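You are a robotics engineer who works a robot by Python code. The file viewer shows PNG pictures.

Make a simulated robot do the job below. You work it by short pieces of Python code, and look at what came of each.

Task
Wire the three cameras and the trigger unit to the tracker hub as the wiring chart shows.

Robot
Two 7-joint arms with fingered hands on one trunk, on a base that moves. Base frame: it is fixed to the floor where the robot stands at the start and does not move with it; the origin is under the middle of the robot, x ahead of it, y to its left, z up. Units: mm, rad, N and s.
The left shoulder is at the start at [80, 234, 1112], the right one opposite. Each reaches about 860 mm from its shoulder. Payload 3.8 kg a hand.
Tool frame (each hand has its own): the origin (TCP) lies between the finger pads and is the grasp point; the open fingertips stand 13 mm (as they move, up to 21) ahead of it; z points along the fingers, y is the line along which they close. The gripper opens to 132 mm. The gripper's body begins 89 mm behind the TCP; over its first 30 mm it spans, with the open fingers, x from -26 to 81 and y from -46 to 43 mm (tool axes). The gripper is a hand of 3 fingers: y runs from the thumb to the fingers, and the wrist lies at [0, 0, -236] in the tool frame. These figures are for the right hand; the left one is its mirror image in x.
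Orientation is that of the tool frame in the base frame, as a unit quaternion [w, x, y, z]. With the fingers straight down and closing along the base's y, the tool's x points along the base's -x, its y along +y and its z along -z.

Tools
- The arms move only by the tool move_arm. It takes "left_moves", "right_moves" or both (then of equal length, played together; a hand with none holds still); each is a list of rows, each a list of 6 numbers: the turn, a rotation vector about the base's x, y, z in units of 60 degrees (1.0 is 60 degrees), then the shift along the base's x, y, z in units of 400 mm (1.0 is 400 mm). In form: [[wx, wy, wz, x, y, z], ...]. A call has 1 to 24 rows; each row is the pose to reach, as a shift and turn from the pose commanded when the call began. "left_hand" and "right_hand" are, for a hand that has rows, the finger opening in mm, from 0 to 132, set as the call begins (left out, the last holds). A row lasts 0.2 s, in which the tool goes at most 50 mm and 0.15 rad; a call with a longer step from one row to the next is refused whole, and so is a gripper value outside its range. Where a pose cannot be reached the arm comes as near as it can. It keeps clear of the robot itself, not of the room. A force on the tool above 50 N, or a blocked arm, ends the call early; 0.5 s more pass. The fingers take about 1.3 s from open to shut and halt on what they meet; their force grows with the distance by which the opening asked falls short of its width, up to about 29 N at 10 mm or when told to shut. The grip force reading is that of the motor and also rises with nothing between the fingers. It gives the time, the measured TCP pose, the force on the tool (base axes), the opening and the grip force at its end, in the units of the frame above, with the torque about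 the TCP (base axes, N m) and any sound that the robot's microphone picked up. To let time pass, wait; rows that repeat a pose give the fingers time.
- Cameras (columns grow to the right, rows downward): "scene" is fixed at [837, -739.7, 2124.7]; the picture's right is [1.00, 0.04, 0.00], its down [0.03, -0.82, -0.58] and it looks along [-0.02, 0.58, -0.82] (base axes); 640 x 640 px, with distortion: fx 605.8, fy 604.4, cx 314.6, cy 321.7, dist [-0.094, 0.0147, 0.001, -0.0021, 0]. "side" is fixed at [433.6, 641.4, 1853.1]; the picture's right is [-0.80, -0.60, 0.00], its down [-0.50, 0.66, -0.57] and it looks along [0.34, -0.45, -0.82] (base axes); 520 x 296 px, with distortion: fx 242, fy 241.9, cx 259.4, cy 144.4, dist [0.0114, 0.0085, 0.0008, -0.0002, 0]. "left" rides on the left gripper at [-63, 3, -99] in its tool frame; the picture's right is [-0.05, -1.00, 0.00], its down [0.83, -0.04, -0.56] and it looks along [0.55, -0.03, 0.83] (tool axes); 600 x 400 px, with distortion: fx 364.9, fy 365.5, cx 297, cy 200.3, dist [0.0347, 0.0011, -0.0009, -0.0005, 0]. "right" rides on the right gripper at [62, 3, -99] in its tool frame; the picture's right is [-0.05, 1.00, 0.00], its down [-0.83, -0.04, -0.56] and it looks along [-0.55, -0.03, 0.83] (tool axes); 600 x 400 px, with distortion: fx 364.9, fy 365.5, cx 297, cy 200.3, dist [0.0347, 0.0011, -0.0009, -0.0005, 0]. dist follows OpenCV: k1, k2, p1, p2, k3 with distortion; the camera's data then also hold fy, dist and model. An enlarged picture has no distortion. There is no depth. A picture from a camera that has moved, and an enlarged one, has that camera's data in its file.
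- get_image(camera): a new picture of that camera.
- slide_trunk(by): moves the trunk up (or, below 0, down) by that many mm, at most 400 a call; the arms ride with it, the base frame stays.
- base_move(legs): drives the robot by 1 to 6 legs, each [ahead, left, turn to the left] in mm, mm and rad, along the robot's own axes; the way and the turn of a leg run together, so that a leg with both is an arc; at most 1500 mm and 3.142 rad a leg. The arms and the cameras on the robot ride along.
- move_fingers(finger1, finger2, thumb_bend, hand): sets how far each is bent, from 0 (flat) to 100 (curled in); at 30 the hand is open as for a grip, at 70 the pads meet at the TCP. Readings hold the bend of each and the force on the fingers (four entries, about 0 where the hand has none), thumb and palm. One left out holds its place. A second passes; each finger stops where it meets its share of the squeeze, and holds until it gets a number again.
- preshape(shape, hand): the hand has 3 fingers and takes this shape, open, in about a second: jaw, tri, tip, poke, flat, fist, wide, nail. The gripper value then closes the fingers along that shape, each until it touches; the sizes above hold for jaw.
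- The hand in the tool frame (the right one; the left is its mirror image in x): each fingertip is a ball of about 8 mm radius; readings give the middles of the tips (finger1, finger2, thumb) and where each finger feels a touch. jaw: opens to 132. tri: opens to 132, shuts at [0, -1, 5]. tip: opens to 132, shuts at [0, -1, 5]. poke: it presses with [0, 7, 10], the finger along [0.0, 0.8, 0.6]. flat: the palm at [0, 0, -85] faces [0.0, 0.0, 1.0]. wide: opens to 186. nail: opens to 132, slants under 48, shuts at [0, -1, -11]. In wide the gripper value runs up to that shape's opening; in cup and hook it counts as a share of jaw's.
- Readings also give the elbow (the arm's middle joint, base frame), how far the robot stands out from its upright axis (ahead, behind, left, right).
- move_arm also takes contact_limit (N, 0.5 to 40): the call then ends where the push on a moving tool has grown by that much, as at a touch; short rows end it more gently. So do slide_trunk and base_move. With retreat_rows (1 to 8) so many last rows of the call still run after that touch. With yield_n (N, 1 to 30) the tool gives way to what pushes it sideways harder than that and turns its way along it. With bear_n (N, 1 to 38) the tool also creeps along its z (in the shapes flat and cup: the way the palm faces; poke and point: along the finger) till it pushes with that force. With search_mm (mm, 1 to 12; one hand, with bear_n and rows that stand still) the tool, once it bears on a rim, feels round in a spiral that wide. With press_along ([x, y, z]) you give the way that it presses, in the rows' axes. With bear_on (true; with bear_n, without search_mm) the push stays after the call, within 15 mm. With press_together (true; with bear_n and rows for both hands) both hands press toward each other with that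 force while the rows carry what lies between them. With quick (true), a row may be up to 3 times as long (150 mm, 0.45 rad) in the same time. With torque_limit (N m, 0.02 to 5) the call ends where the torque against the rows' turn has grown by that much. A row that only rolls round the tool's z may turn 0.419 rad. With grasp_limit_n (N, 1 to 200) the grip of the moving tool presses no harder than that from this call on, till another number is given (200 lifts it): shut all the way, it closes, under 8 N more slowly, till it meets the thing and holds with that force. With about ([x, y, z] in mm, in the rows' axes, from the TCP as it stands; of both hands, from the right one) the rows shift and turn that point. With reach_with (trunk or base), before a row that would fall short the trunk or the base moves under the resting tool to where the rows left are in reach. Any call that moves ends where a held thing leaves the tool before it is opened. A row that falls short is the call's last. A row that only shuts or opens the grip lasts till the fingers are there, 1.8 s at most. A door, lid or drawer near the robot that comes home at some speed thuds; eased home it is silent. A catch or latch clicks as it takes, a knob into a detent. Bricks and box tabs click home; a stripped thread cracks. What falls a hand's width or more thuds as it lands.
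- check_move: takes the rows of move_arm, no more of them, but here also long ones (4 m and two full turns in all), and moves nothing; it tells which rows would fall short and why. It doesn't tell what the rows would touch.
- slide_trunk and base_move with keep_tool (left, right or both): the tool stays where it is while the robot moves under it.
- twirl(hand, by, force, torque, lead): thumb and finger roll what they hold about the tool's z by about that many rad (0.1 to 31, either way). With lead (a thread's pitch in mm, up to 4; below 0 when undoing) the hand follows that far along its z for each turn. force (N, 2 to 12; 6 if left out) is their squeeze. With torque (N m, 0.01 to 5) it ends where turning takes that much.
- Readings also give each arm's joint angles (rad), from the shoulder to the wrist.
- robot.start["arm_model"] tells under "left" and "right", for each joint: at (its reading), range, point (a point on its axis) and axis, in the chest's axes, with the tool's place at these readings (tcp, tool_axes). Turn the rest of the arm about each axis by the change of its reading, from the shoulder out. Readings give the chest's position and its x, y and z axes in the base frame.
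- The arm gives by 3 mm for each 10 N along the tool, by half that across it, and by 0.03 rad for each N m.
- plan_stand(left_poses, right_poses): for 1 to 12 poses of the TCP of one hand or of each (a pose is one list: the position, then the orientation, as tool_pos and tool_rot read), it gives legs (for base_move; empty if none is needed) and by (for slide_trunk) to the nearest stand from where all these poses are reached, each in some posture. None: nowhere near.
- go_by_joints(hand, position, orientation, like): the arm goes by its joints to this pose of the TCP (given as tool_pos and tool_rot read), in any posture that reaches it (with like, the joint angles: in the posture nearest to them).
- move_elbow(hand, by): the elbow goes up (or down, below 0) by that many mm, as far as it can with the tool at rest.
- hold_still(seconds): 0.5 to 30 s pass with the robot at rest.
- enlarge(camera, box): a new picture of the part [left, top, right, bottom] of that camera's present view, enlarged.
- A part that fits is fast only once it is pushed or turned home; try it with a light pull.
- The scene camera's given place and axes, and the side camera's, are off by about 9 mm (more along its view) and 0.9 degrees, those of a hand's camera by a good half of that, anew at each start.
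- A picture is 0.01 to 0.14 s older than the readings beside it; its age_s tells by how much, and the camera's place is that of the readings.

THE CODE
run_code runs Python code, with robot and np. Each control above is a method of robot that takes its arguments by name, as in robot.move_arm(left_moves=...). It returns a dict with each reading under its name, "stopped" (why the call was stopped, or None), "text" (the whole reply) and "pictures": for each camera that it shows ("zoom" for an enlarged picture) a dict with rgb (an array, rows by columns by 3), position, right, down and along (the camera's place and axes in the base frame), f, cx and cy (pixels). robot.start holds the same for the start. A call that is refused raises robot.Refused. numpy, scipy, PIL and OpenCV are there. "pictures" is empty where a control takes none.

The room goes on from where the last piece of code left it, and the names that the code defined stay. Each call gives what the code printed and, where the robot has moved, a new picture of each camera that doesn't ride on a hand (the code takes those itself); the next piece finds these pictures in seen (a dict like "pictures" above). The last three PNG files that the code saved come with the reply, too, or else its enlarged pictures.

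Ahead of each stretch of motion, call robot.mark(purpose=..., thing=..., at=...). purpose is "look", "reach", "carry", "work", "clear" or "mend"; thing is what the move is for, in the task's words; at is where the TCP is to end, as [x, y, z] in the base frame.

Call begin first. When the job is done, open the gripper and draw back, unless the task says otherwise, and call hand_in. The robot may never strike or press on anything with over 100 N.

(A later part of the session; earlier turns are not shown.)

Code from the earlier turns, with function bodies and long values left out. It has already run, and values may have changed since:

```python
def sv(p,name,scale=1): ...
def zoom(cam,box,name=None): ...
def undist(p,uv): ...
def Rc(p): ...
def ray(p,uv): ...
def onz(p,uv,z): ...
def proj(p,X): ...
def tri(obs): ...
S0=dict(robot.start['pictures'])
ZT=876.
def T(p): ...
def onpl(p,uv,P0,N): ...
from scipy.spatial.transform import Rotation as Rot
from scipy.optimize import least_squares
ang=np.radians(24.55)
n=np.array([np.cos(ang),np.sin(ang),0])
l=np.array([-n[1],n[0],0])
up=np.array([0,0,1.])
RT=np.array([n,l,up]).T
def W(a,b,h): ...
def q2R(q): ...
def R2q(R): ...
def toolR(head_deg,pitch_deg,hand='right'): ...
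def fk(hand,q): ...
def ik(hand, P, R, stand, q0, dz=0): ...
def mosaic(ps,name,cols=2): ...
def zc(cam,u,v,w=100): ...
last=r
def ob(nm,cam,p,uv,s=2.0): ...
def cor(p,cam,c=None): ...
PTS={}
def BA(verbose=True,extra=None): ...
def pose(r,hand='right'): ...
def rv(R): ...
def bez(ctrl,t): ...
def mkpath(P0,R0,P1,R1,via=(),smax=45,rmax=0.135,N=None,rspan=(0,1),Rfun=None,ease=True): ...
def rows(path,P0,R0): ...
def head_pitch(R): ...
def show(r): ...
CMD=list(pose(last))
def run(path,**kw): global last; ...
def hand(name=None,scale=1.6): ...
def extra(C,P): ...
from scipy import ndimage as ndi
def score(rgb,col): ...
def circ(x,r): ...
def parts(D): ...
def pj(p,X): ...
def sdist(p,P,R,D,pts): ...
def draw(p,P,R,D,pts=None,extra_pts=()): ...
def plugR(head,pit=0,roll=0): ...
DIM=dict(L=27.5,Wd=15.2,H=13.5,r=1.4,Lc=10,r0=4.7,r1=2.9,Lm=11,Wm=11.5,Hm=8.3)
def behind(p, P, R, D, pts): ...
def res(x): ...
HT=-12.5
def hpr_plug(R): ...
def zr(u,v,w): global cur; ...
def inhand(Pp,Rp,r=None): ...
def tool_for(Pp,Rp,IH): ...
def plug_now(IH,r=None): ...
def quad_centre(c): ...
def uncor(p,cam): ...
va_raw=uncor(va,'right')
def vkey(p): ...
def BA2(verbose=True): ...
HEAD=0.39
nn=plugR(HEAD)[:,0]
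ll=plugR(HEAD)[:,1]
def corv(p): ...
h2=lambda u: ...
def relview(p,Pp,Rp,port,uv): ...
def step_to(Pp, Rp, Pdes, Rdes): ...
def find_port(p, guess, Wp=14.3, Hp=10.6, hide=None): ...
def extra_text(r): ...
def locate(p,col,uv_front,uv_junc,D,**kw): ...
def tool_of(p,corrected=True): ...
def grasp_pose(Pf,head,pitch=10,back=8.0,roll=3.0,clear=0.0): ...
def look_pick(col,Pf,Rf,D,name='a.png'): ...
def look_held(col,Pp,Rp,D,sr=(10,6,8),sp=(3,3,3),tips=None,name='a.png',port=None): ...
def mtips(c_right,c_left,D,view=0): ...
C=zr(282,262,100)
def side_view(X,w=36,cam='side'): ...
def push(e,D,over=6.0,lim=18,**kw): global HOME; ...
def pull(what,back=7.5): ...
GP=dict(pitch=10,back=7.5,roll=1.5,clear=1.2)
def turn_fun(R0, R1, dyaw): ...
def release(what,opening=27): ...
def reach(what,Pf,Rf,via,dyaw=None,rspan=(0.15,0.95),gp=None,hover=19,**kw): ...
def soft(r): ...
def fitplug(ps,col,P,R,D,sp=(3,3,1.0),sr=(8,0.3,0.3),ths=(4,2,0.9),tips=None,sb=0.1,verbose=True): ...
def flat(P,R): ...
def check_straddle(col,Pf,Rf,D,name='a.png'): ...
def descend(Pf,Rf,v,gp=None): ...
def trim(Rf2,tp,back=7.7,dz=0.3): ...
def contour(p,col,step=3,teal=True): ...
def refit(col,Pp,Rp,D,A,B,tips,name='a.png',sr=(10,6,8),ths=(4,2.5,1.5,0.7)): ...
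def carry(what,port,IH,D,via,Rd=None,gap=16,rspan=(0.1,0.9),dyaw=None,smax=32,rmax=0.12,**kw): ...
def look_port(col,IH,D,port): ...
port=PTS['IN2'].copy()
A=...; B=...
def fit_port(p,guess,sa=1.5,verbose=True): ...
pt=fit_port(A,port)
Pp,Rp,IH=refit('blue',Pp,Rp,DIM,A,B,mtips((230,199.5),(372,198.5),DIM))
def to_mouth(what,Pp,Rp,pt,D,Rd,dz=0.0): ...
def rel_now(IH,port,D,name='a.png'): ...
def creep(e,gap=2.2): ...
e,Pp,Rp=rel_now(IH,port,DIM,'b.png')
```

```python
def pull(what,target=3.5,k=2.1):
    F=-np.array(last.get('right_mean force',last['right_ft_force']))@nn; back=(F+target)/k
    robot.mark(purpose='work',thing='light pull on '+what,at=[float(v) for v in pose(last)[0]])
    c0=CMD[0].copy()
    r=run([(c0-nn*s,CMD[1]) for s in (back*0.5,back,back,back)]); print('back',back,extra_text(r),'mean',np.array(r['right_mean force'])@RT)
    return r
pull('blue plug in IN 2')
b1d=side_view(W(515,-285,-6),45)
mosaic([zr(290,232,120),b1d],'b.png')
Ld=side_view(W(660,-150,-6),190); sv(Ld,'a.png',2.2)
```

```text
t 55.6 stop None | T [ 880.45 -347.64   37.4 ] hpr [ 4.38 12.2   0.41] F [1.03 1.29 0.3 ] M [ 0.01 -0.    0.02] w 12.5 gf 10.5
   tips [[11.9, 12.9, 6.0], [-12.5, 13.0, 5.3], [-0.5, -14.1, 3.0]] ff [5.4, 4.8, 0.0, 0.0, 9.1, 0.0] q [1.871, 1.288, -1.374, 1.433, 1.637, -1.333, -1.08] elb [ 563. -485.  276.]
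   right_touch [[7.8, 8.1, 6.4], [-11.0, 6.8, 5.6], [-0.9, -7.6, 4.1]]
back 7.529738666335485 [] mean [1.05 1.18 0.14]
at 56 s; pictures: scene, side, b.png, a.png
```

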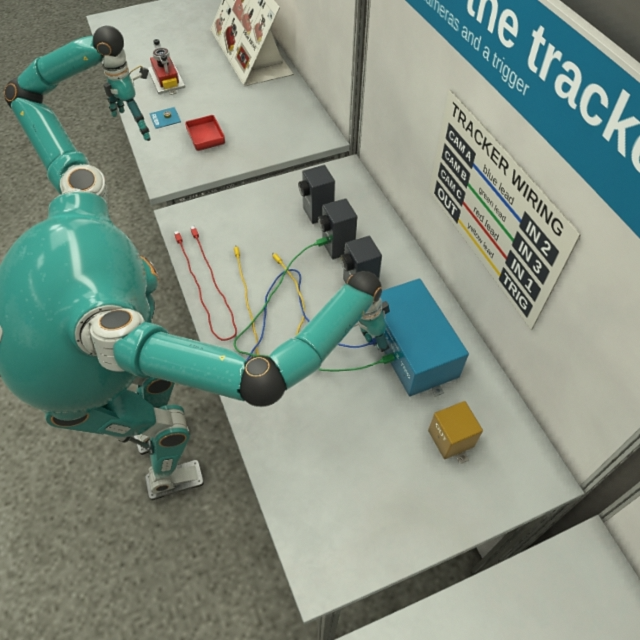

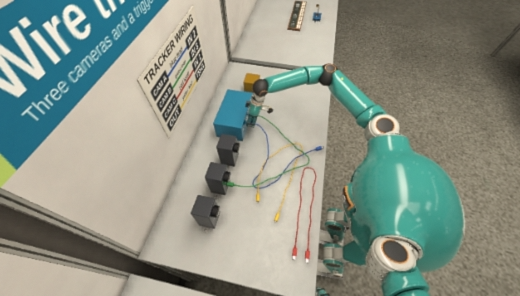

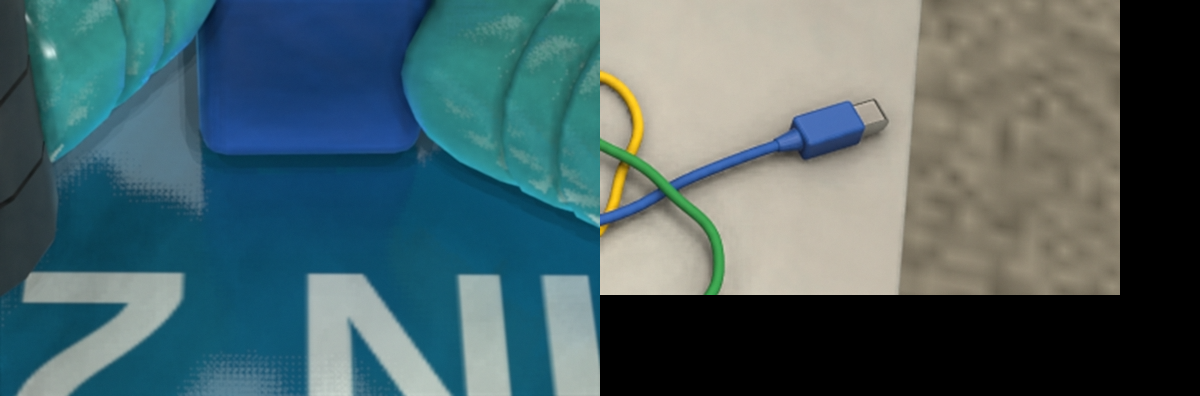

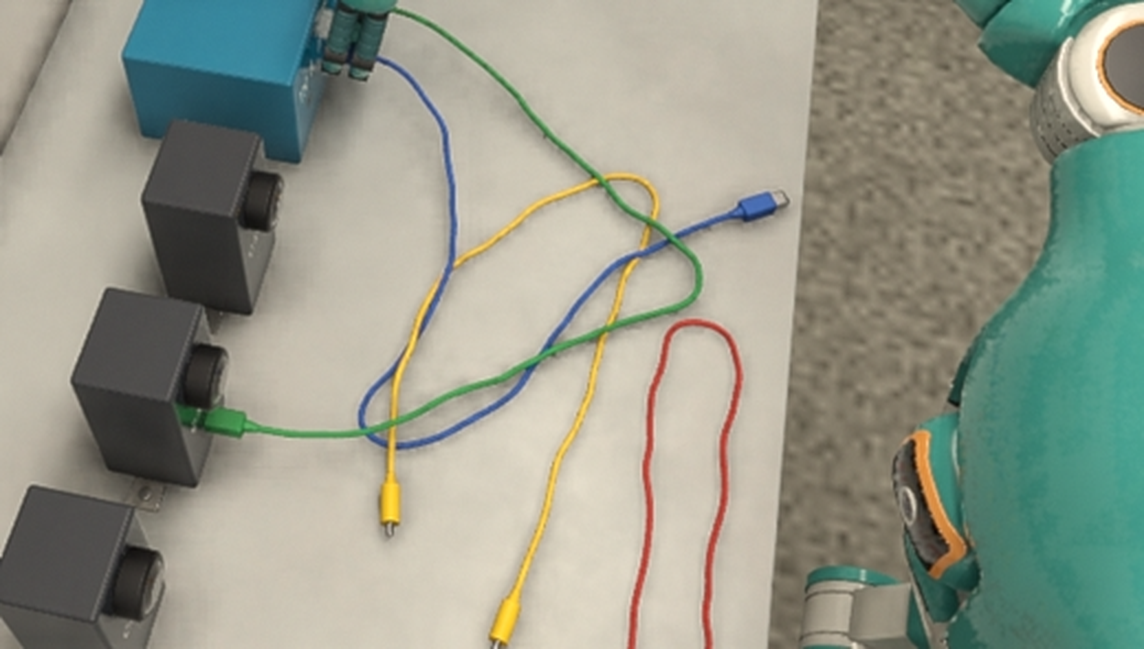

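```python
r=run([(CMD[0]-nn*1.4,CMD[1])]*3); print('mean',np.array(r['right_mean force'])@RT)
sv(zr(290,232,120),'b.png')
Pf,Rf,cp=locate(b1d,'blue',(283,113),(178,145),DIM)
sv({'rgb':draw(b1d,Pf,Rf,DIM,cp[0])},'a.png',2)
Pg,Rg=grasp_pose(Pf,hpr_plug(Rf)[0],**GP)
stand=(254,-23,-0.6)
for nm,P_,R_ in [('pick',Pg,Rg),('mid',W(530,-130,30),toolR(-110,10)),('CA',W(877,145,37),toolR(4,12)),('CA2',W(877,145,37),toolR(10,12))]:
    q,e_,mg,el=ik('right',P_,R_,stand,np.array(last['right_joint angles'])+np.array([0,0,0,0,0,0,2.5 if nm in('pick','mid') else 0])); print(nm,q,round(e_,2),round(mg,2),el.round())
path=mkpath(*CMD,Pg+up*19,Rg,via=[CMD[0]+up*70-n*30,W(700,-330,110),Pg+up*100],smax=42,rspan=(0.15,0.95),Rfun=turn_fun(CMD[1],Rg,hpr_plug(Rf)[0]-4))
print(len(path),robot.check_move(right_moves=rows(path,*CMD)[:24])['text'])
```

```text
t 56.3 stop None | T [ 880.19 -347.97   37.5 ] hpr [ 4.38 12.2   0.41] F [ 3.17  1.41 -0.1 ] M [-0.01  0.03  0.03] w 11.1 gf 15.5
   tips [[12.0, 11.5, 4.8], [-12.5, 13.0, 5.3], [-0.5, -14.1, 3.0]] ff [6.5, 6.3, 0.0, 0.1, 12.7, 0.0] q [1.871, 1.29, -1.374, 1.435, 1.637, -1.333, -1.079] elb [ 562. -483.  279.]
   right_touch [[7.3, 9.5, 6.5], [-11.1, 8.1, 5.4], [0.2, -7.4, 4.3]]
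mean [3.44 0.43 0.1 ]
plug [ 519.53 -298.09   -6.54] [-147.37   -0.03    0.09] dx [-0.83  0.76 -0.04  1.03  0.03  0.09 -0.44] sd [0.22 0.27 0.3  0.58 0.3  0.3 ] n [55] mad 0.269
pick [ 1.03  1.25 -0.41  2.51  1.69 -2.01  2.42] 0.09 0.0 [ 485. -533.  146.]
mid [ 2.23  0.94 -1.54  2.43  1.86 -1.41  2.24] 0.0 0.09 [ 612. -371.  345.]
CA [ 2.2  -0.13 -1.38  0.19  1.58 -1.41 -0.86] 1.34 0.16 [581. -56. 253.]
CA2 [ 2.2  -0.12 -1.37  0.19  1.59 -1.41 -0.97] 1.13 0.16 [583. -57. 253.]
23 right hand would fall short: row 23 (row 23: joint 4, 6 at its end (1 is at the shoulder); short by 8.0 mm and 0.017 rad; another posture of the arm reaches the last pose; with reach_with the robot looks for a place from which the rows are in reach)
right fingertips at the last pose, as now bent (base frame): [[624.0, -35.0, 889.0], [612.0, -55.0, 893.0], [596.0, -30.0, 892.0]]
at 56 s; pictures: scene, side, b.png, a.png
```

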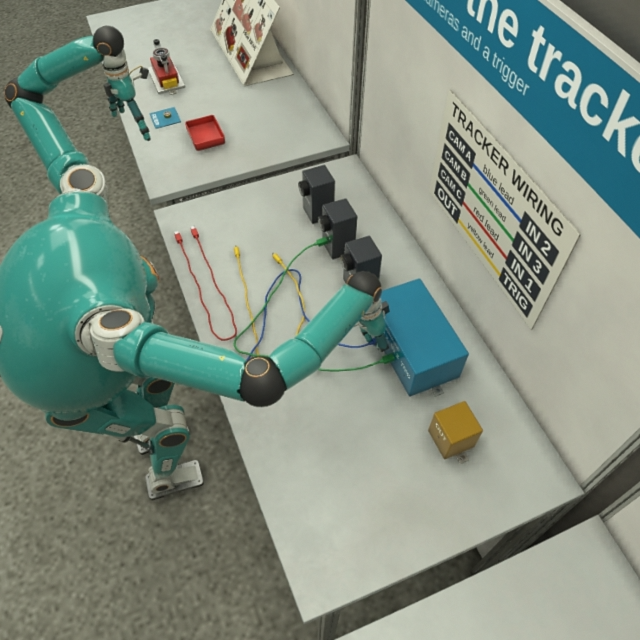

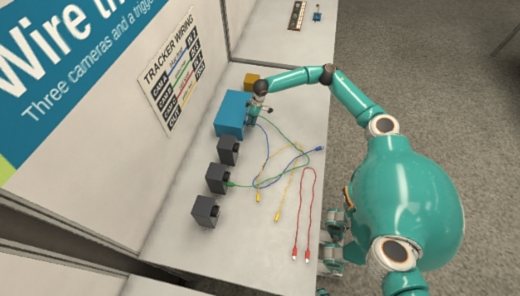

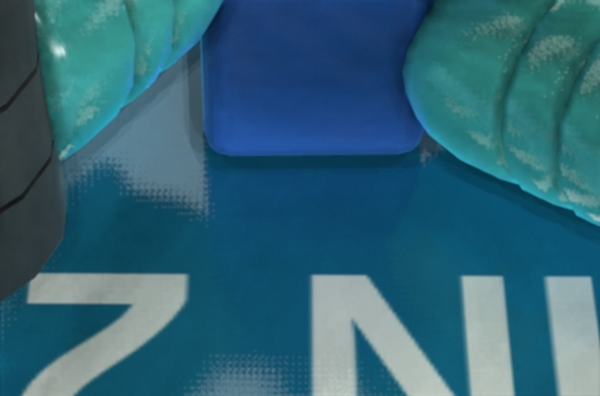

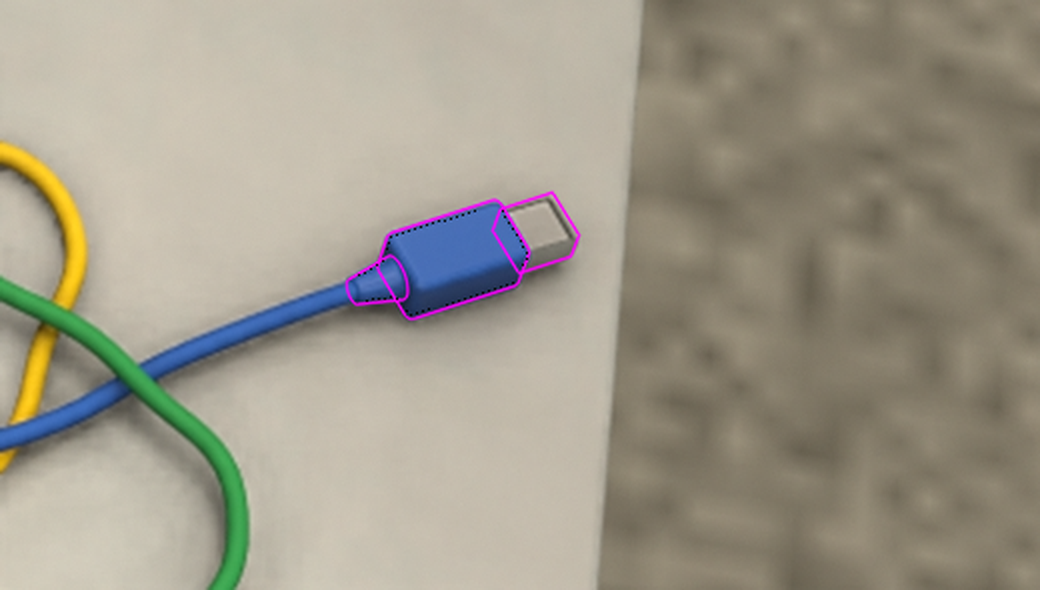

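```python
for stand in [(254,147,-0.6),(230,147,-0.6)]:
  for nm,P_,R_ in [('pick',Pg,Rg),('mid',W(530,-130,30),toolR(-115,10)),('mid2',W(680,-20,140),toolR(-50,10)),('CA',W(877,145,37),toolR(4,12))]:
    q,e_,mg,el=ik('right',P_,R_,stand,np.array(last['right_joint angles'])+np.array([0,0,0,0,0,0,2.5 if nm in('pick','mid') else 0])); print(nm,q,round(e_,2),round(mg,2),el.round())
Pv=Pg+up*60-l*170
path=mkpath(*CMD,Pv,Rg,via=[CMD[0]+up*80-n*30,W(720,-400,100)],smax=42,rmax=0.14,rspan=(0.1,1.0),Rfun=turn_fun(CMD[1],Rg,hpr_plug(Rf)[0]-4))
print(len(path),[T(p).round() for p,_ in path[:5]],robot.check_move(right_moves=rows(path,*CMD)[:24])['text'])
for nm,uv in [('tray',(205,132)),('scope',(166,78)),('card',(166,117))]: print(nm,T(onz(cor(S0['scene'],'scene'),uv,ZT+HT)))
```

```text
pick [ 1.01  2.16 -0.87  2.33  1.8  -1.24  1.59] 0.0 0.18 [ 330. -379.  371.]
mid [ 1.12  1.34 -0.4   2.51  1.78 -2.01  1.85] 1.57 0.0 [ 484. -371.  181.]
mid2 [ 2.32  1.22 -1.47  2.08  1.88 -1.63  0.63] 0.0 0.38 [ 557. -272.  374.]
CA [ 2.07  0.57 -1.43  1.17  1.57 -1.41 -0.59] 0.0 0.6 [650. -99. 277.]
pick [ 0.81  2.1  -0.65  2.25  1.81 -1.28  1.59] 0.0 0.26 [ 327. -382.  361.]
mid [ 1.39  1.52 -0.76  2.51  1.76 -1.78  1.79] 0.01 0.0 [ 454. -376.  248.]
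mid2 [ 2.32  1.19 -1.49  2.    1.85 -1.62  0.57] 0.0 0.38 [ 539. -265.  373.]
CA [ 2.06  0.5  -1.41  1.    1.55 -1.42 -0.7 ] 0.0 0.59 [627. -80. 269.]
21 [array([ 869., -349.,   54.]), array([ 859., -351.,   65.]), array([ 850., -353.,   72.]), array([ 841., -356.,   78.]), array([ 830., -359.,   83.])] every row is in reach
right fingertips at the last pose, as now bent (base frame): [[695.0, -190.0, 930.0], [683.0, -210.0, 934.0], [667.0, -185.0, 933.0]]
tray [727.28 639.58 -12.5 ]
scope [ 680.51 1003.85  -12.5 ]
card [626.06 772.28 -12.5 ]
at 56 s; pictures: scene, side
```

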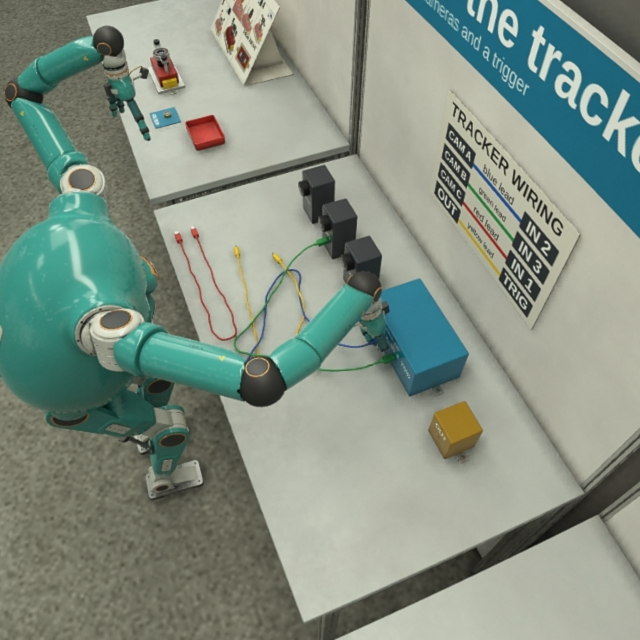

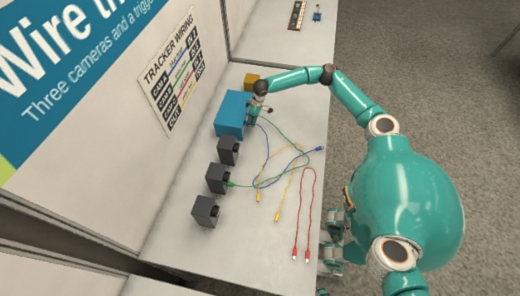

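```python
def base(da,db,legs=None):
    global last
    h=last['robot x, y, heading'][2]; Rb=Rot.from_rotvec([0,0,-h]).as_matrix()
    L=[[float(x) for x in (Rb@(a_*n+b_*l))[:2]]+[0.0] for a_,b_ in (legs or [(da,db)])]
    r=robot.base_move(legs=L); last=r; CMD[0],CMD[1]=pose(r); show(r); print('stand',T(np.r_[r['robot x, y, heading'][:2],ZT])[:2],np.degrees(r['robot x, y, heading'][2]-ang)); return r
Pv=Pg+up*45+n*45-l*50
release('blue plug in IN 2')
path=mkpath(*CMD,Pv,Rg,via=[CMD[0]+up*90-n*30,W(690,-340,110)],smax=42,rmax=0.14,rspan=(0.12,1.0),Rfun=turn_fun(CMD[1],Rg,hpr_plug(Rf)[0]-4))
chk=robot.check_move(right_moves=rows(path,*CMD))['text']; print(len(path),chk[:200])
if chk.startswith('every'):
    robot.mark(purpose='reach',thing='blue lead, second plug',at=[float(v) for v in Pg])
    run(path); base(-45,50)
    path=mkpath(*CMD,Pg+up*19,Rg,smax=15); run(path+[path[-1]])
    Pf,Rf,v=look_pick('blue',*flat(Pf,Rf),DIM)
```

```text
t 57.5 stop None | T [ 878.5  -346.86   37.1 ] hpr [ 4.37 12.17  0.3 ] F [-0.88  0.73 -0.5 ] M [0.02 0.05 0.  ] w 26.3 gf 0.0
   tips [[11.9, 21.0, 5.9], [-12.4, 20.7, 6.2], [1.1, -21.8, 4.1]] ff [0.0, 0.0, 0.1, 0.0, 0.1, 0.0] q [1.871, 1.29, -1.374, 1.438, 1.637, -1.335, -1.075] elb [ 559. -484.  277.]
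21 every row is in reach
right fingertips at the last pose, as now bent (base frame): [[694.0, -67.0, 914.0], [681.0, -86.0, 919.0], [651.0, -53.0, 917.0]]
t 62.1 stop None | T [ 583.06 -336.36   46.4 ] hpr [-147.31   10.53    1.58] F [ 0.27  0.1  -0.7 ] M [ 0.01 -0.   -0.03] w 26.5 gf 0.1
   tips [[11.9, 21.0, 5.9], [-12.4, 20.7, 6.2], [1.1, -21.8, 4.1]] ff [0.0, 0.0, 0.0, 0.0, 0.0, 0.1] q [1.953, 1.719, -1.415, 2.367, 1.857, -1.599, 2.061] elb [ 447. -550.  319.]
t 63.6 stop None | T [ 538.26 -285.44   47.8 ] hpr [-147.16   10.54    1.56] F [-0.29  0.57 -0.5 ] M [-0.03 -0.02 -0.03] w 26.5 gf 0.2
   tips [[11.9, 21.0, 5.9], [-12.4, 20.7, 6.2], [1.1, -21.8, 4.1]] ff [0.0, 0.0, 0.0, 0.1, 0.0, 0.0] q [1.953, 1.719, -1.415, 2.365, 1.859, -1.6, 2.058] elb [ 401. -499.  313.]
stand [211.61  28.12] -0.5430683840185073
t 64.8 stop None | T [ 535.43 -286.35   20.  ] hpr [-147.31   10.08    1.7 ] F [ 0.06  0.85 -0.3 ] M [-0.02 -0.02  0.02] w 26.5 gf 0.1
   tips [[11.9, 21.0, 5.9], [-12.4, 20.7, 6.2], [1.1, -21.8, 4.1]] ff [0.0, 0.0, 0.0, 0.0, 0.0, 0.1] q [1.887, 1.717, -1.443, 2.393, 1.778, -1.531, 2.072] elb [ 402. -500.  310.]
plug [ 518.78 -296.65   -6.68] [-147.92   -0.33    0.01] dx [-0.15 -1.62 -0.18 -0.55  0.33  0.01 -0.07] sd [0.36 0.1  0.43 0.22 0.82 0.6 ] n [204] mad 0.058
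at 65 s; pictures: scene, side, a.png
```

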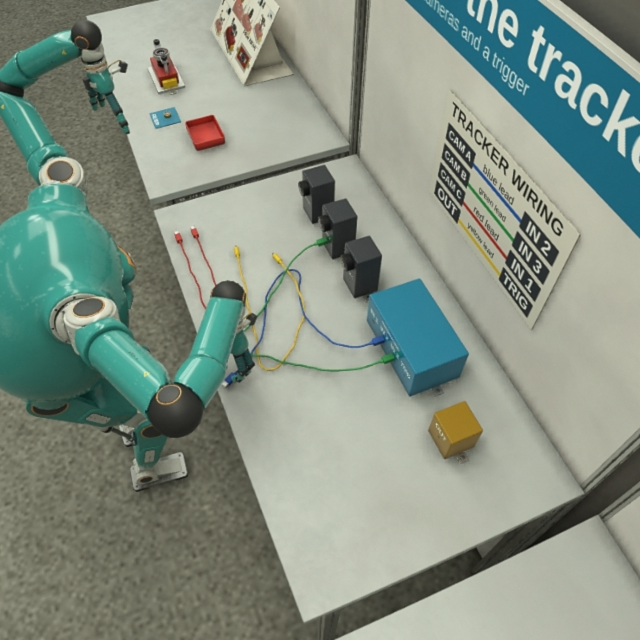

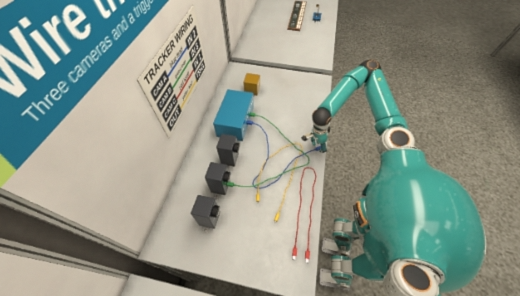

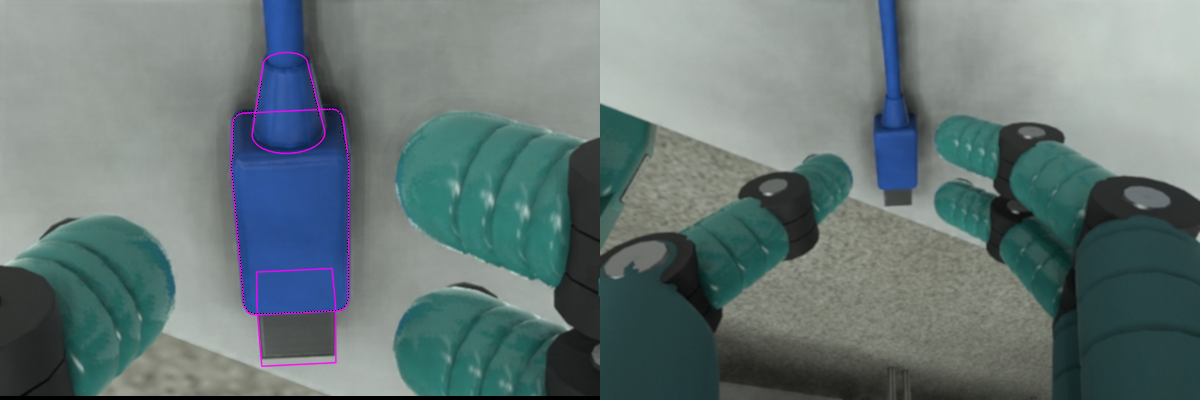

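```python
GP=dict(pitch=11,back=8.0,roll=1.5,clear=1.3)
def pick(col,Pf,Rf,v,D,gp=None,close=4,lim=15):
    gp=gp or GP
    descend(Pf,Rf,v,gp)
    P2,R2,tp=check_straddle(col,Pf,Rf,D,'b.png')
    if abs(tp[1,0]+gp['back'])>1.2 or abs((tp[:2,1].mean()+tp[2,1])/2)>2.0: trim(R2,tp,gp['back'],0.2)
    run([(CMD[0],CMD[1])],right_hand=close,grasp_limit_n=lim)
    return look_held(col,P2,R2,D)
Pp,Rp,IH,_,A,B=pick('blue',Pf,Rf,v,DIM)
```

```text
shift [-1.26 -2.07  0.  ] 18.707878957242087
t 66.6 stop stopped in row 5 (right hand): the force on the tool changed by as much as was asked; the commanded pose now lies on the row's line, as far along as the tool got | T [ 536.28 -288.83    0.3 ] hpr [-148.1    10.77    1.39] F [ 0.01 -0.22  1.1 ] M [ 0.01 -0.02 -0.03] w 26.7 gf 0.0
   tips [[11.5, 20.8, 5.4], [-12.4, 20.7, 6.2], [1.1, -21.8, 4.1]] ff [0.5, 0.0, 0.0, 0.0, 0.0, 0.1] q [1.841, 1.7, -1.464, 2.379, 1.737, -1.501, 2.077] elb [ 406. -502.  300.]
   right_touch [[16.1, 20.7, 14.9], None, None]
plug [ 518.75 -297.09   -7.01] [-147.83   -0.45   -0.5 ] dx [ 0.26  0.36 -0.32  0.08  0.12 -0.5  -0.08] sd [0.5  0.1  0.51 0.22 0.76 0.58] n [223] mad 0.079
tips in plug frame [[-31.5, 25.2, 0.7], [-7.9, 25.1, 5.1], [-20.1, -19.9, 3.3]] centre 2.625308432758093
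trim [-0.08 -2.63  0.2 ]
t 67.2 stop None | T [ 534.7  -286.02    1.5 ] hpr [-148.1    10.77    1.39] F [1.01 0.53 0.3 ] M [-0.02  0.01  0.02] w 26.7 gf 0.0
   tips [[11.5, 20.8, 5.4], [-12.4, 20.7, 6.2], [1.1, -21.8, 4.1]] ff [0.1, 0.1, 0.0, 0.0, 0.0, 0.0] q [1.843, 1.696, -1.463, 2.386, 1.738, -1.501, 2.087] elb [ 406. -499.  302.]
t 68.4 stop None | T [ 534.49 -286.25    1.3 ] hpr [-148.11   10.72    1.29] F [-0.57  0.92 -0.7 ] M [0.   0.01 0.03] w 11.9 gf 10.7
   tips [[11.6, 11.7, 4.2], [-12.0, 13.0, 4.9], [-0.5, -13.8, 2.8]] ff [3.4, 5.2, 0.0, 0.1, 8.4, 0.0] q [1.843, 1.696, -1.464, 2.386, 1.738, -1.501, 2.087] elb [ 406. -499.  302.]
   right_touch [[7.7, 8.6, 6.1], [-11.5, 8.1, 5.3], [-1.2, -6.5, 3.5]]
plug [ 516.04 -293.7    -6.81] [-154.85    1.18   -0.5 ] dx [ 0.5  -4.32  0.17 -7.03 -1.57  0.05 -0.03] sd [0.89 0.1  0.74 0.34 2.03 0.91] n [106, 94] mad 0.03
in hand [-19.14  -3.23   9.98] front ball [-9.88 17.06  3.96]
at 68 s; pictures: scene, side, b.png, a.png
```

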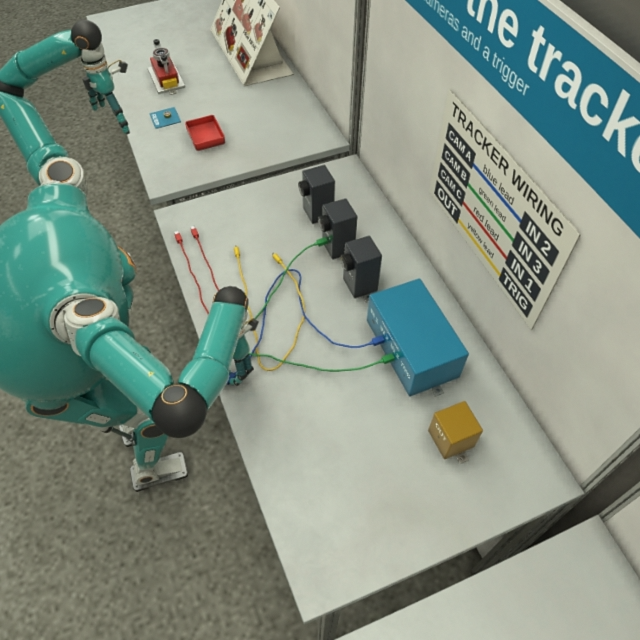

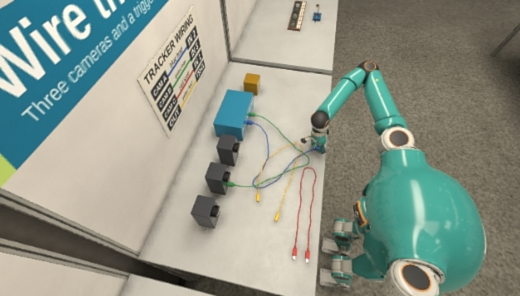

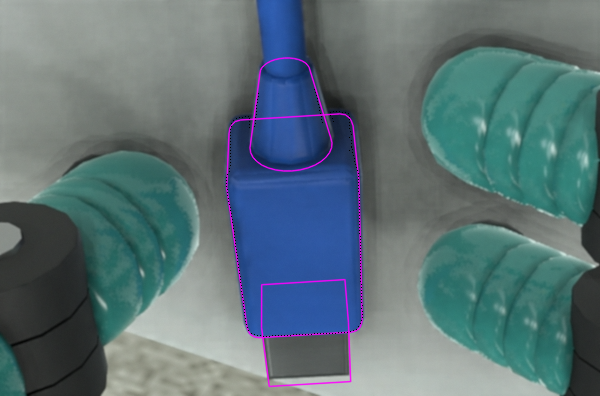

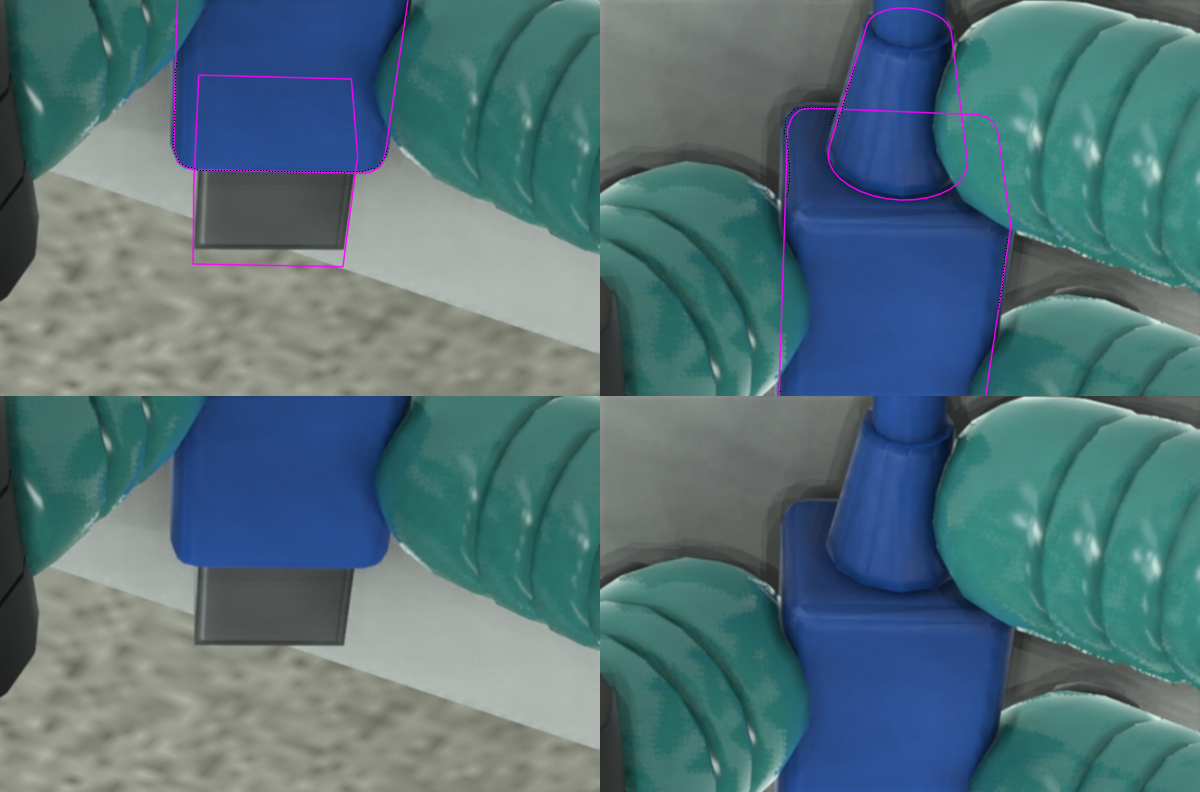

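```python
Pp,Rp,IH=refit('blue',Pp,Rp,DIM,A,B,mtips((195,248),(344,249),DIM),name='b.png')
port=PTS['CA'].copy()
robot.mark(purpose='carry',thing='blue lead plug to CAM A',at=[float(v) for v in tool_for(port,plugR(HEAD),IH)[0]])
run(mkpath(*CMD,CMD[0]+up*24-n*14,CMD[1],via=[CMD[0]+up*18],smax=15))
base(0,190)
Ld=side_view(W(660,-100,-6),190); sv(Ld,'a.png',2.2)
sv(side_view(W(660,-100,-6),220,'scene'),'c.png',1.4)
```

```text
plug [ 515.6  -293.98   -7.51] [-154.74    0.44   -0.83] dx [ 0.49  0.07 -0.71  0.12  0.75 -0.33  0.04] sd [0.54 0.06 0.53 0.13 0.56 0.41] n [106, 93] mad 0.045
in hand [-19.52  -3.24  10.77] front ball [-10.4   16.98   4.63]
t 69.6 stop None | T [ 518.37 -287.35   24.4 ] hpr [-147.94   10.78    1.37] F [-0.41  0.3  -1.1 ] M [-0.02  0.02  0.01] w 11.8 gf 10.6
   tips [[11.8, 12.5, 4.6], [-12.0, 13.5, 4.0], [-0.5, -13.8, 2.8]] ff [3.3, 5.2, 0.0, 0.0, 8.2, 0.0] q [1.881, 1.749, -1.421, 2.436, 1.806, -1.545, 2.096] elb [ 393. -505.  312.]
   right_touch [[7.8, 9.0, 6.2], [-10.9, 7.8, 3.8], [-1.4, -6.4, 3.6]]
t 72.0 stop None | T [519.23 -96.78  24.4 ] hpr [-147.93   11.09    1.46] F [ 0.15 -0.4  -0.6 ] M [ 0.01 -0.02  0.  ] w 11.8 gf 9.9
   tips [[11.8, 12.5, 4.6], [-12.0, 13.5, 4.0], [-0.5, -13.8, 2.8]] ff [3.3, 5.4, 0.1, 0.0, 8.2, 0.1] q [1.883, 1.742, -1.421, 2.435, 1.808, -1.553, 2.103] elb [ 396. -312.  313.]
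   right_touch [[8.1, 8.3, 6.2], [-11.0, 7.8, 5.2], [-1.1, -6.5, 4.4]]
stand [210.07 214.4 ] -0.3138852659661778
at 72 s; pictures: scene, side, b.png, a.png, c.png
```

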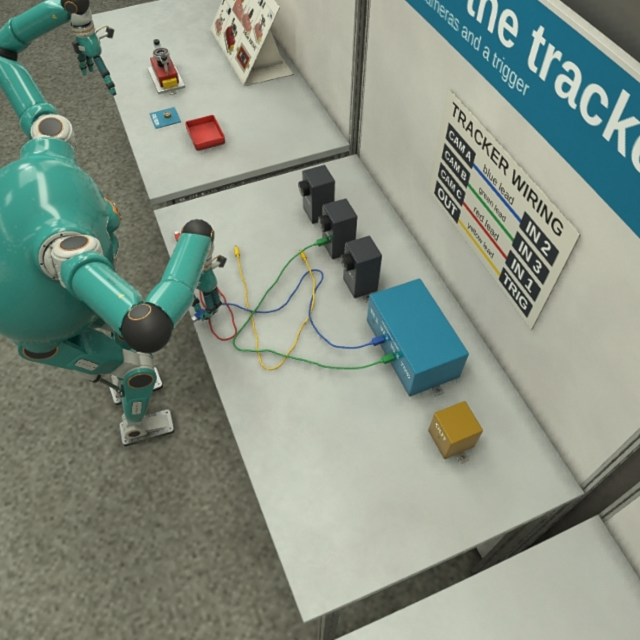

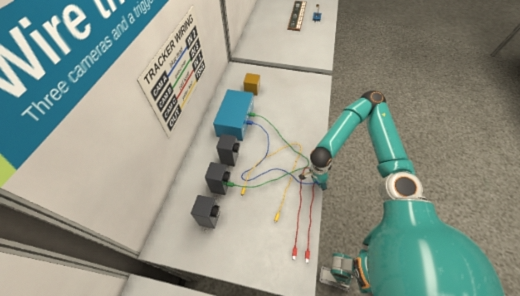

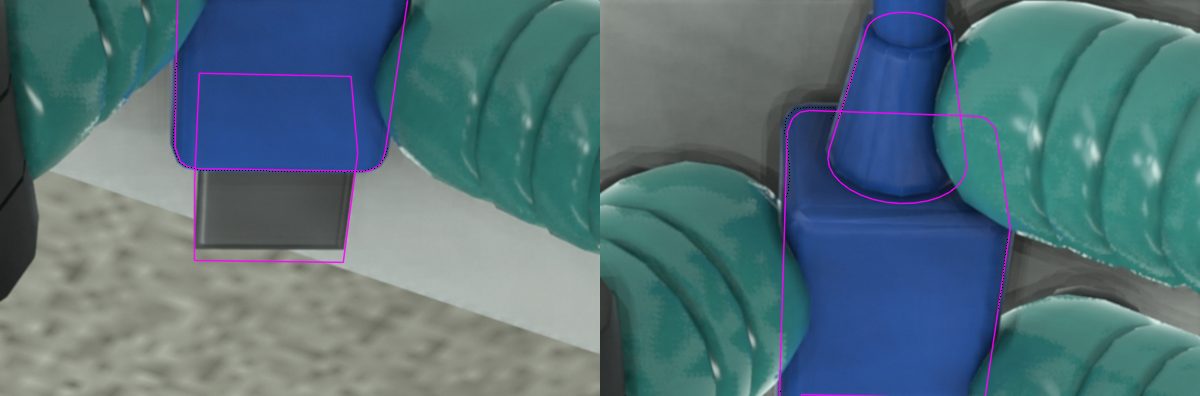

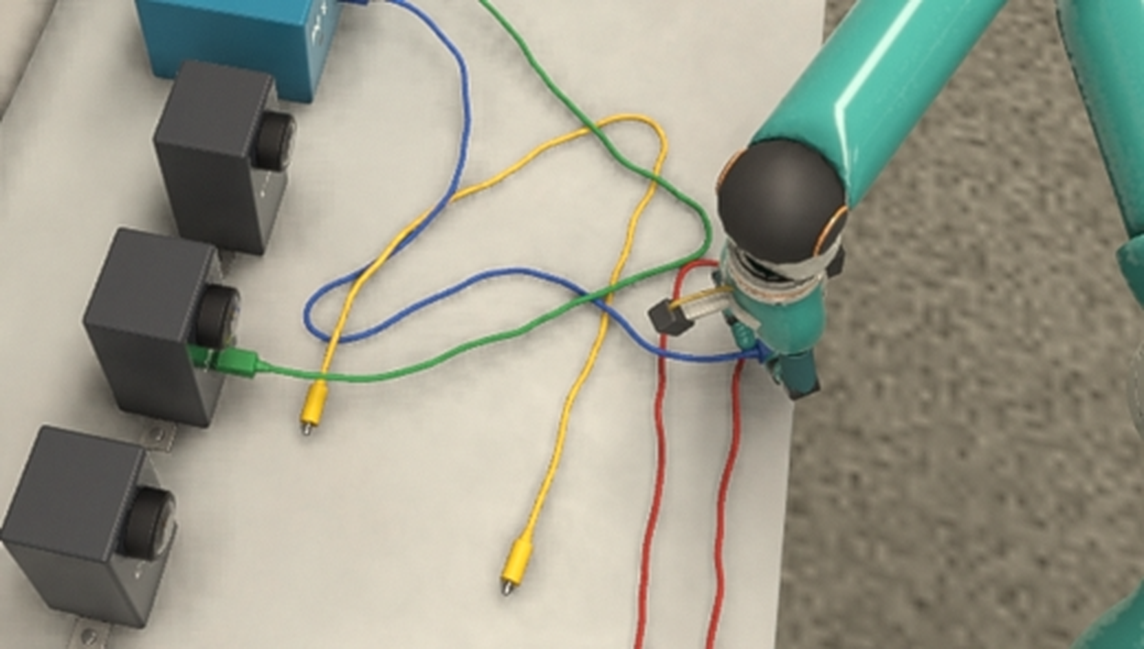

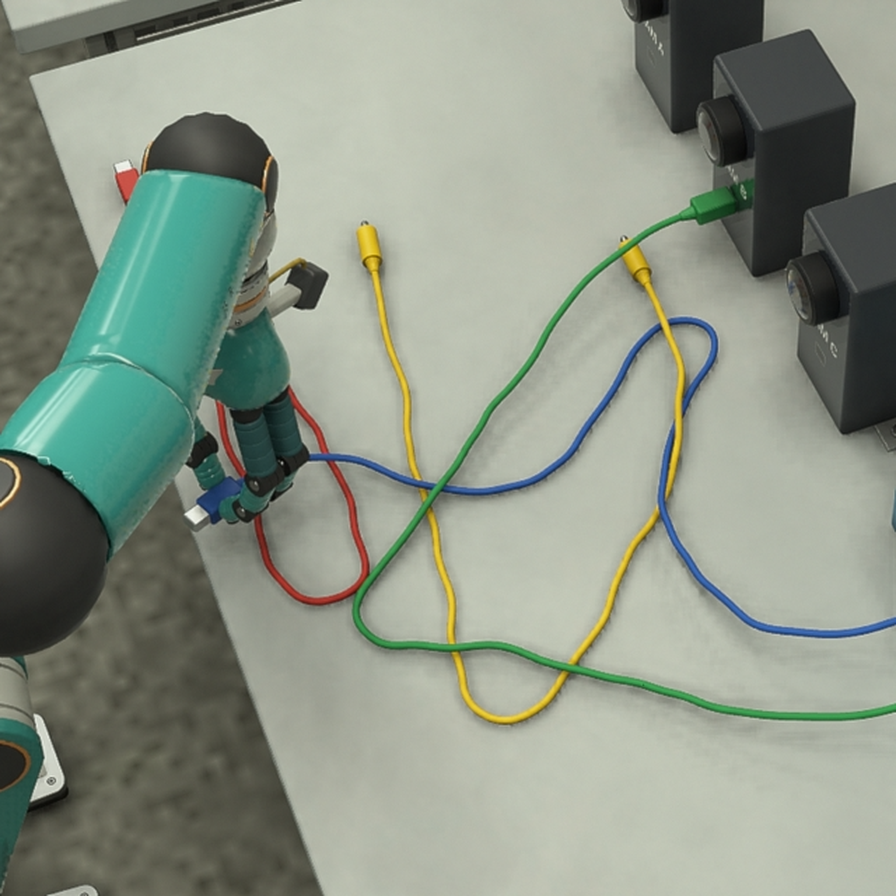

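```python
r=carry('blue lead plug to CAM A',port,IH,DIM,[W(560,-60,150),W(700,130,150)],Rd=plugR(HEAD,1,0),rspan=(0,0.93),smax=45,rmax=0.135,gap=18)
if r:
    Pp,Rp,pt,A,B=look_port('blue',IH,DIM,port)
    sv(hand(),'b.png',1.5)
```

```text
end [845.24 145.57  37.47] [ 7.1 11.4  2.1]
22 [[523.0, -93.0, 34.0], [532.0, -83.0, 54.0], [544.0, -71.0, 71.0], [557.0, -56.0, 85.0], [572.0, -39.0, 96.0], [588.0, -22.0, 105.0], [605.0, -4.0, 111.0], [622.0, 14.0, 114.0], [640.0, 32.0, 115.0], [658.0, 49.0, 115.0], [676.0, 65.0, 112.0], [694.0, 80.0, 108.0], [712.0, 94.0, 102.0], [729.0, 106.0, 95.0], [745.0, 116.0, 88.0], [761.0, 125.0, 80.0], [777.0, 132.0, 72.0], [791.0, 137.0, 63.0], [805.0, 141.0, 56.0], [817.0, 144.0, 49.0], [831.0, 145.0, 42.0], [845.0, 146.0, 37.0]]
t 77.0 stop None | T [844.71 148.13  37.  ] hpr [ 7.14 11.46  2.12] F [-0.46 -1.   -0.5 ] M [-0.    0.02 -0.02] w 11.8 gf 10.4
   tips [[11.8, 12.5, 4.6], [-12.0, 13.5, 4.0], [0.1, -12.5, 3.6]] ff [3.5, 5.1, 0.0, 0.0, 8.1, 0.0] q [1.967, 0.744, -1.29, 1.271, 1.517, -1.445, -0.733] elb [605. -92. 256.]
   right_touch [[9.3, 8.6, 6.3], [-11.4, 7.7, 4.7], [-0.9, -6.7, 3.5]]
plug [866.81 149.19  33.24] [-0.91  2.07  0.71] dx [-0.8  -0.24  1.47 -1.29 -0.91  0.71 -0.04] sd [0.79 0.1  0.68 0.38 1.95 1.03] n [105, 98] mad 0.124
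port match [99.56  0.45  2.45] tip rel port [-17.88   3.22   0.37]
at 77 s; pictures: scene, side, a.png, b.png
```

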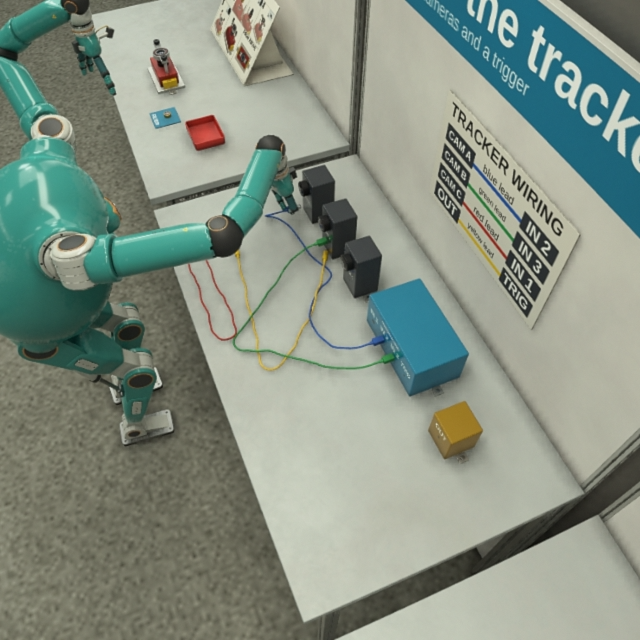

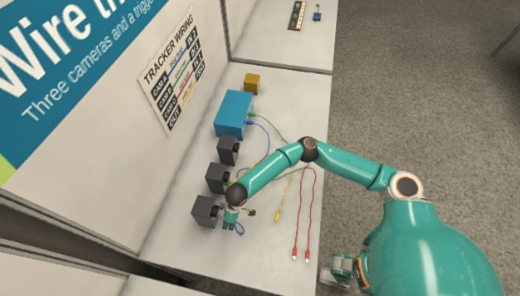

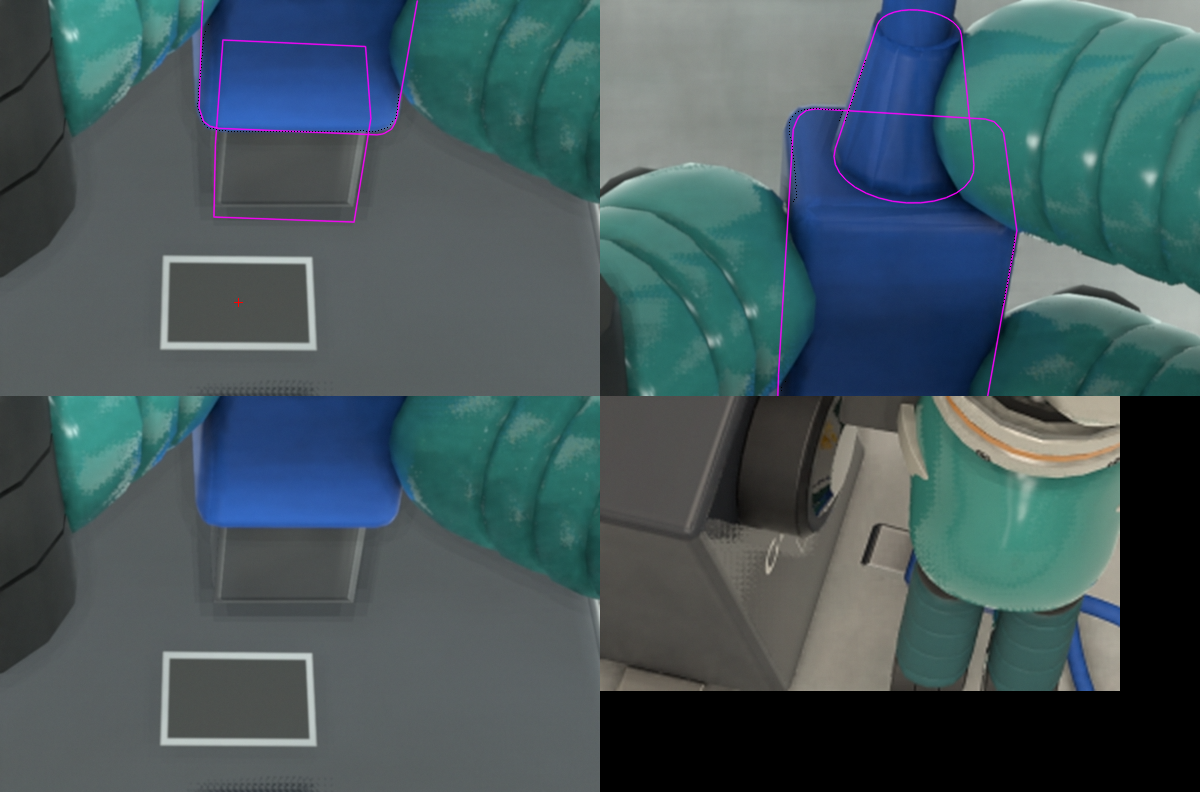

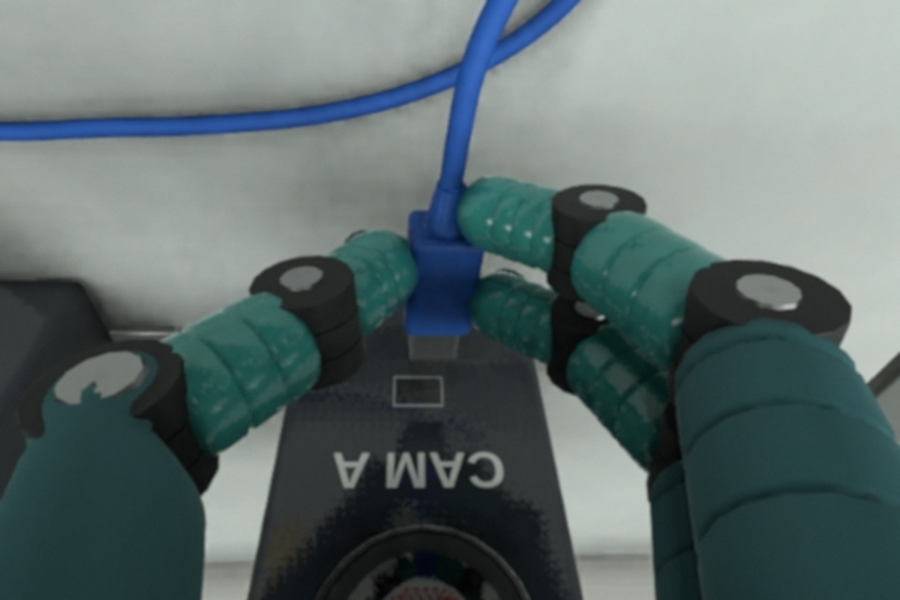

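```python
pt=fit_port(A,port,sa=2.5)
Pp,Rp,IH=refit('blue',Pp,Rp,DIM,A,B,mtips((215,206),(354,207),DIM),name='b.png')
print('tip rel port',(Pp+Rp[:,0]*DIM['Lm']-pt)@plugR(HEAD))
to_mouth('blue lead plug into CAM A',Pp,Rp,pt,DIM,plugR(HEAD,1.5,0))
e,Pp,Rp=rel_now(IH,pt,DIM)
```

```text
port n 56 shift from map [0.9  0.51 1.79] sd [0.18 0.01 0.13]
plug [867.55 149.15  32.53] [-1.15  2.47 -1.15] dx [ 0.71 -0.04 -0.74 -0.24 -0.41 -1.86  0.01] sd [0.55 0.07 0.55 0.14 0.6  0.46] n [104, 97] mad 0.098
in hand [-19.54  -3.49  10.01] front ball [-10.68  16.9    4.48]
tip rel port [-18.04   3.06   0.41]
t 78.1 stop None | T [859.22 142.6   38.3 ] hpr [ 8.43 10.44  3.27] F [-0.97  0.77 -0.3 ] M [-0.01  0.    0.  ] w 11.8 gf 10.5
   tips [[11.8, 12.5, 4.6], [-12.0, 13.5, 4.0], [0.1, -12.5, 3.6]] ff [3.4, 5.2, 0.1, 0.0, 8.0, 0.2] q [1.962, 0.724, -1.274, 1.175, 1.543, -1.449, -0.836] elb [607. -85. 255.]
   right_touch [[9.0, 8.0, 6.5], [-11.0, 8.2, 5.5], [-0.8, -7.6, 4.4]]
port n 37 shift from map [ 0.16 -0.25 -2.57] sd [0.22 0.03 0.17]
tip rel port [-5.2  -1.57  0.04] plug hpr [ 0.36  1.22 -0.09]
at 78 s; pictures: scene, side, b.png, a.png
```

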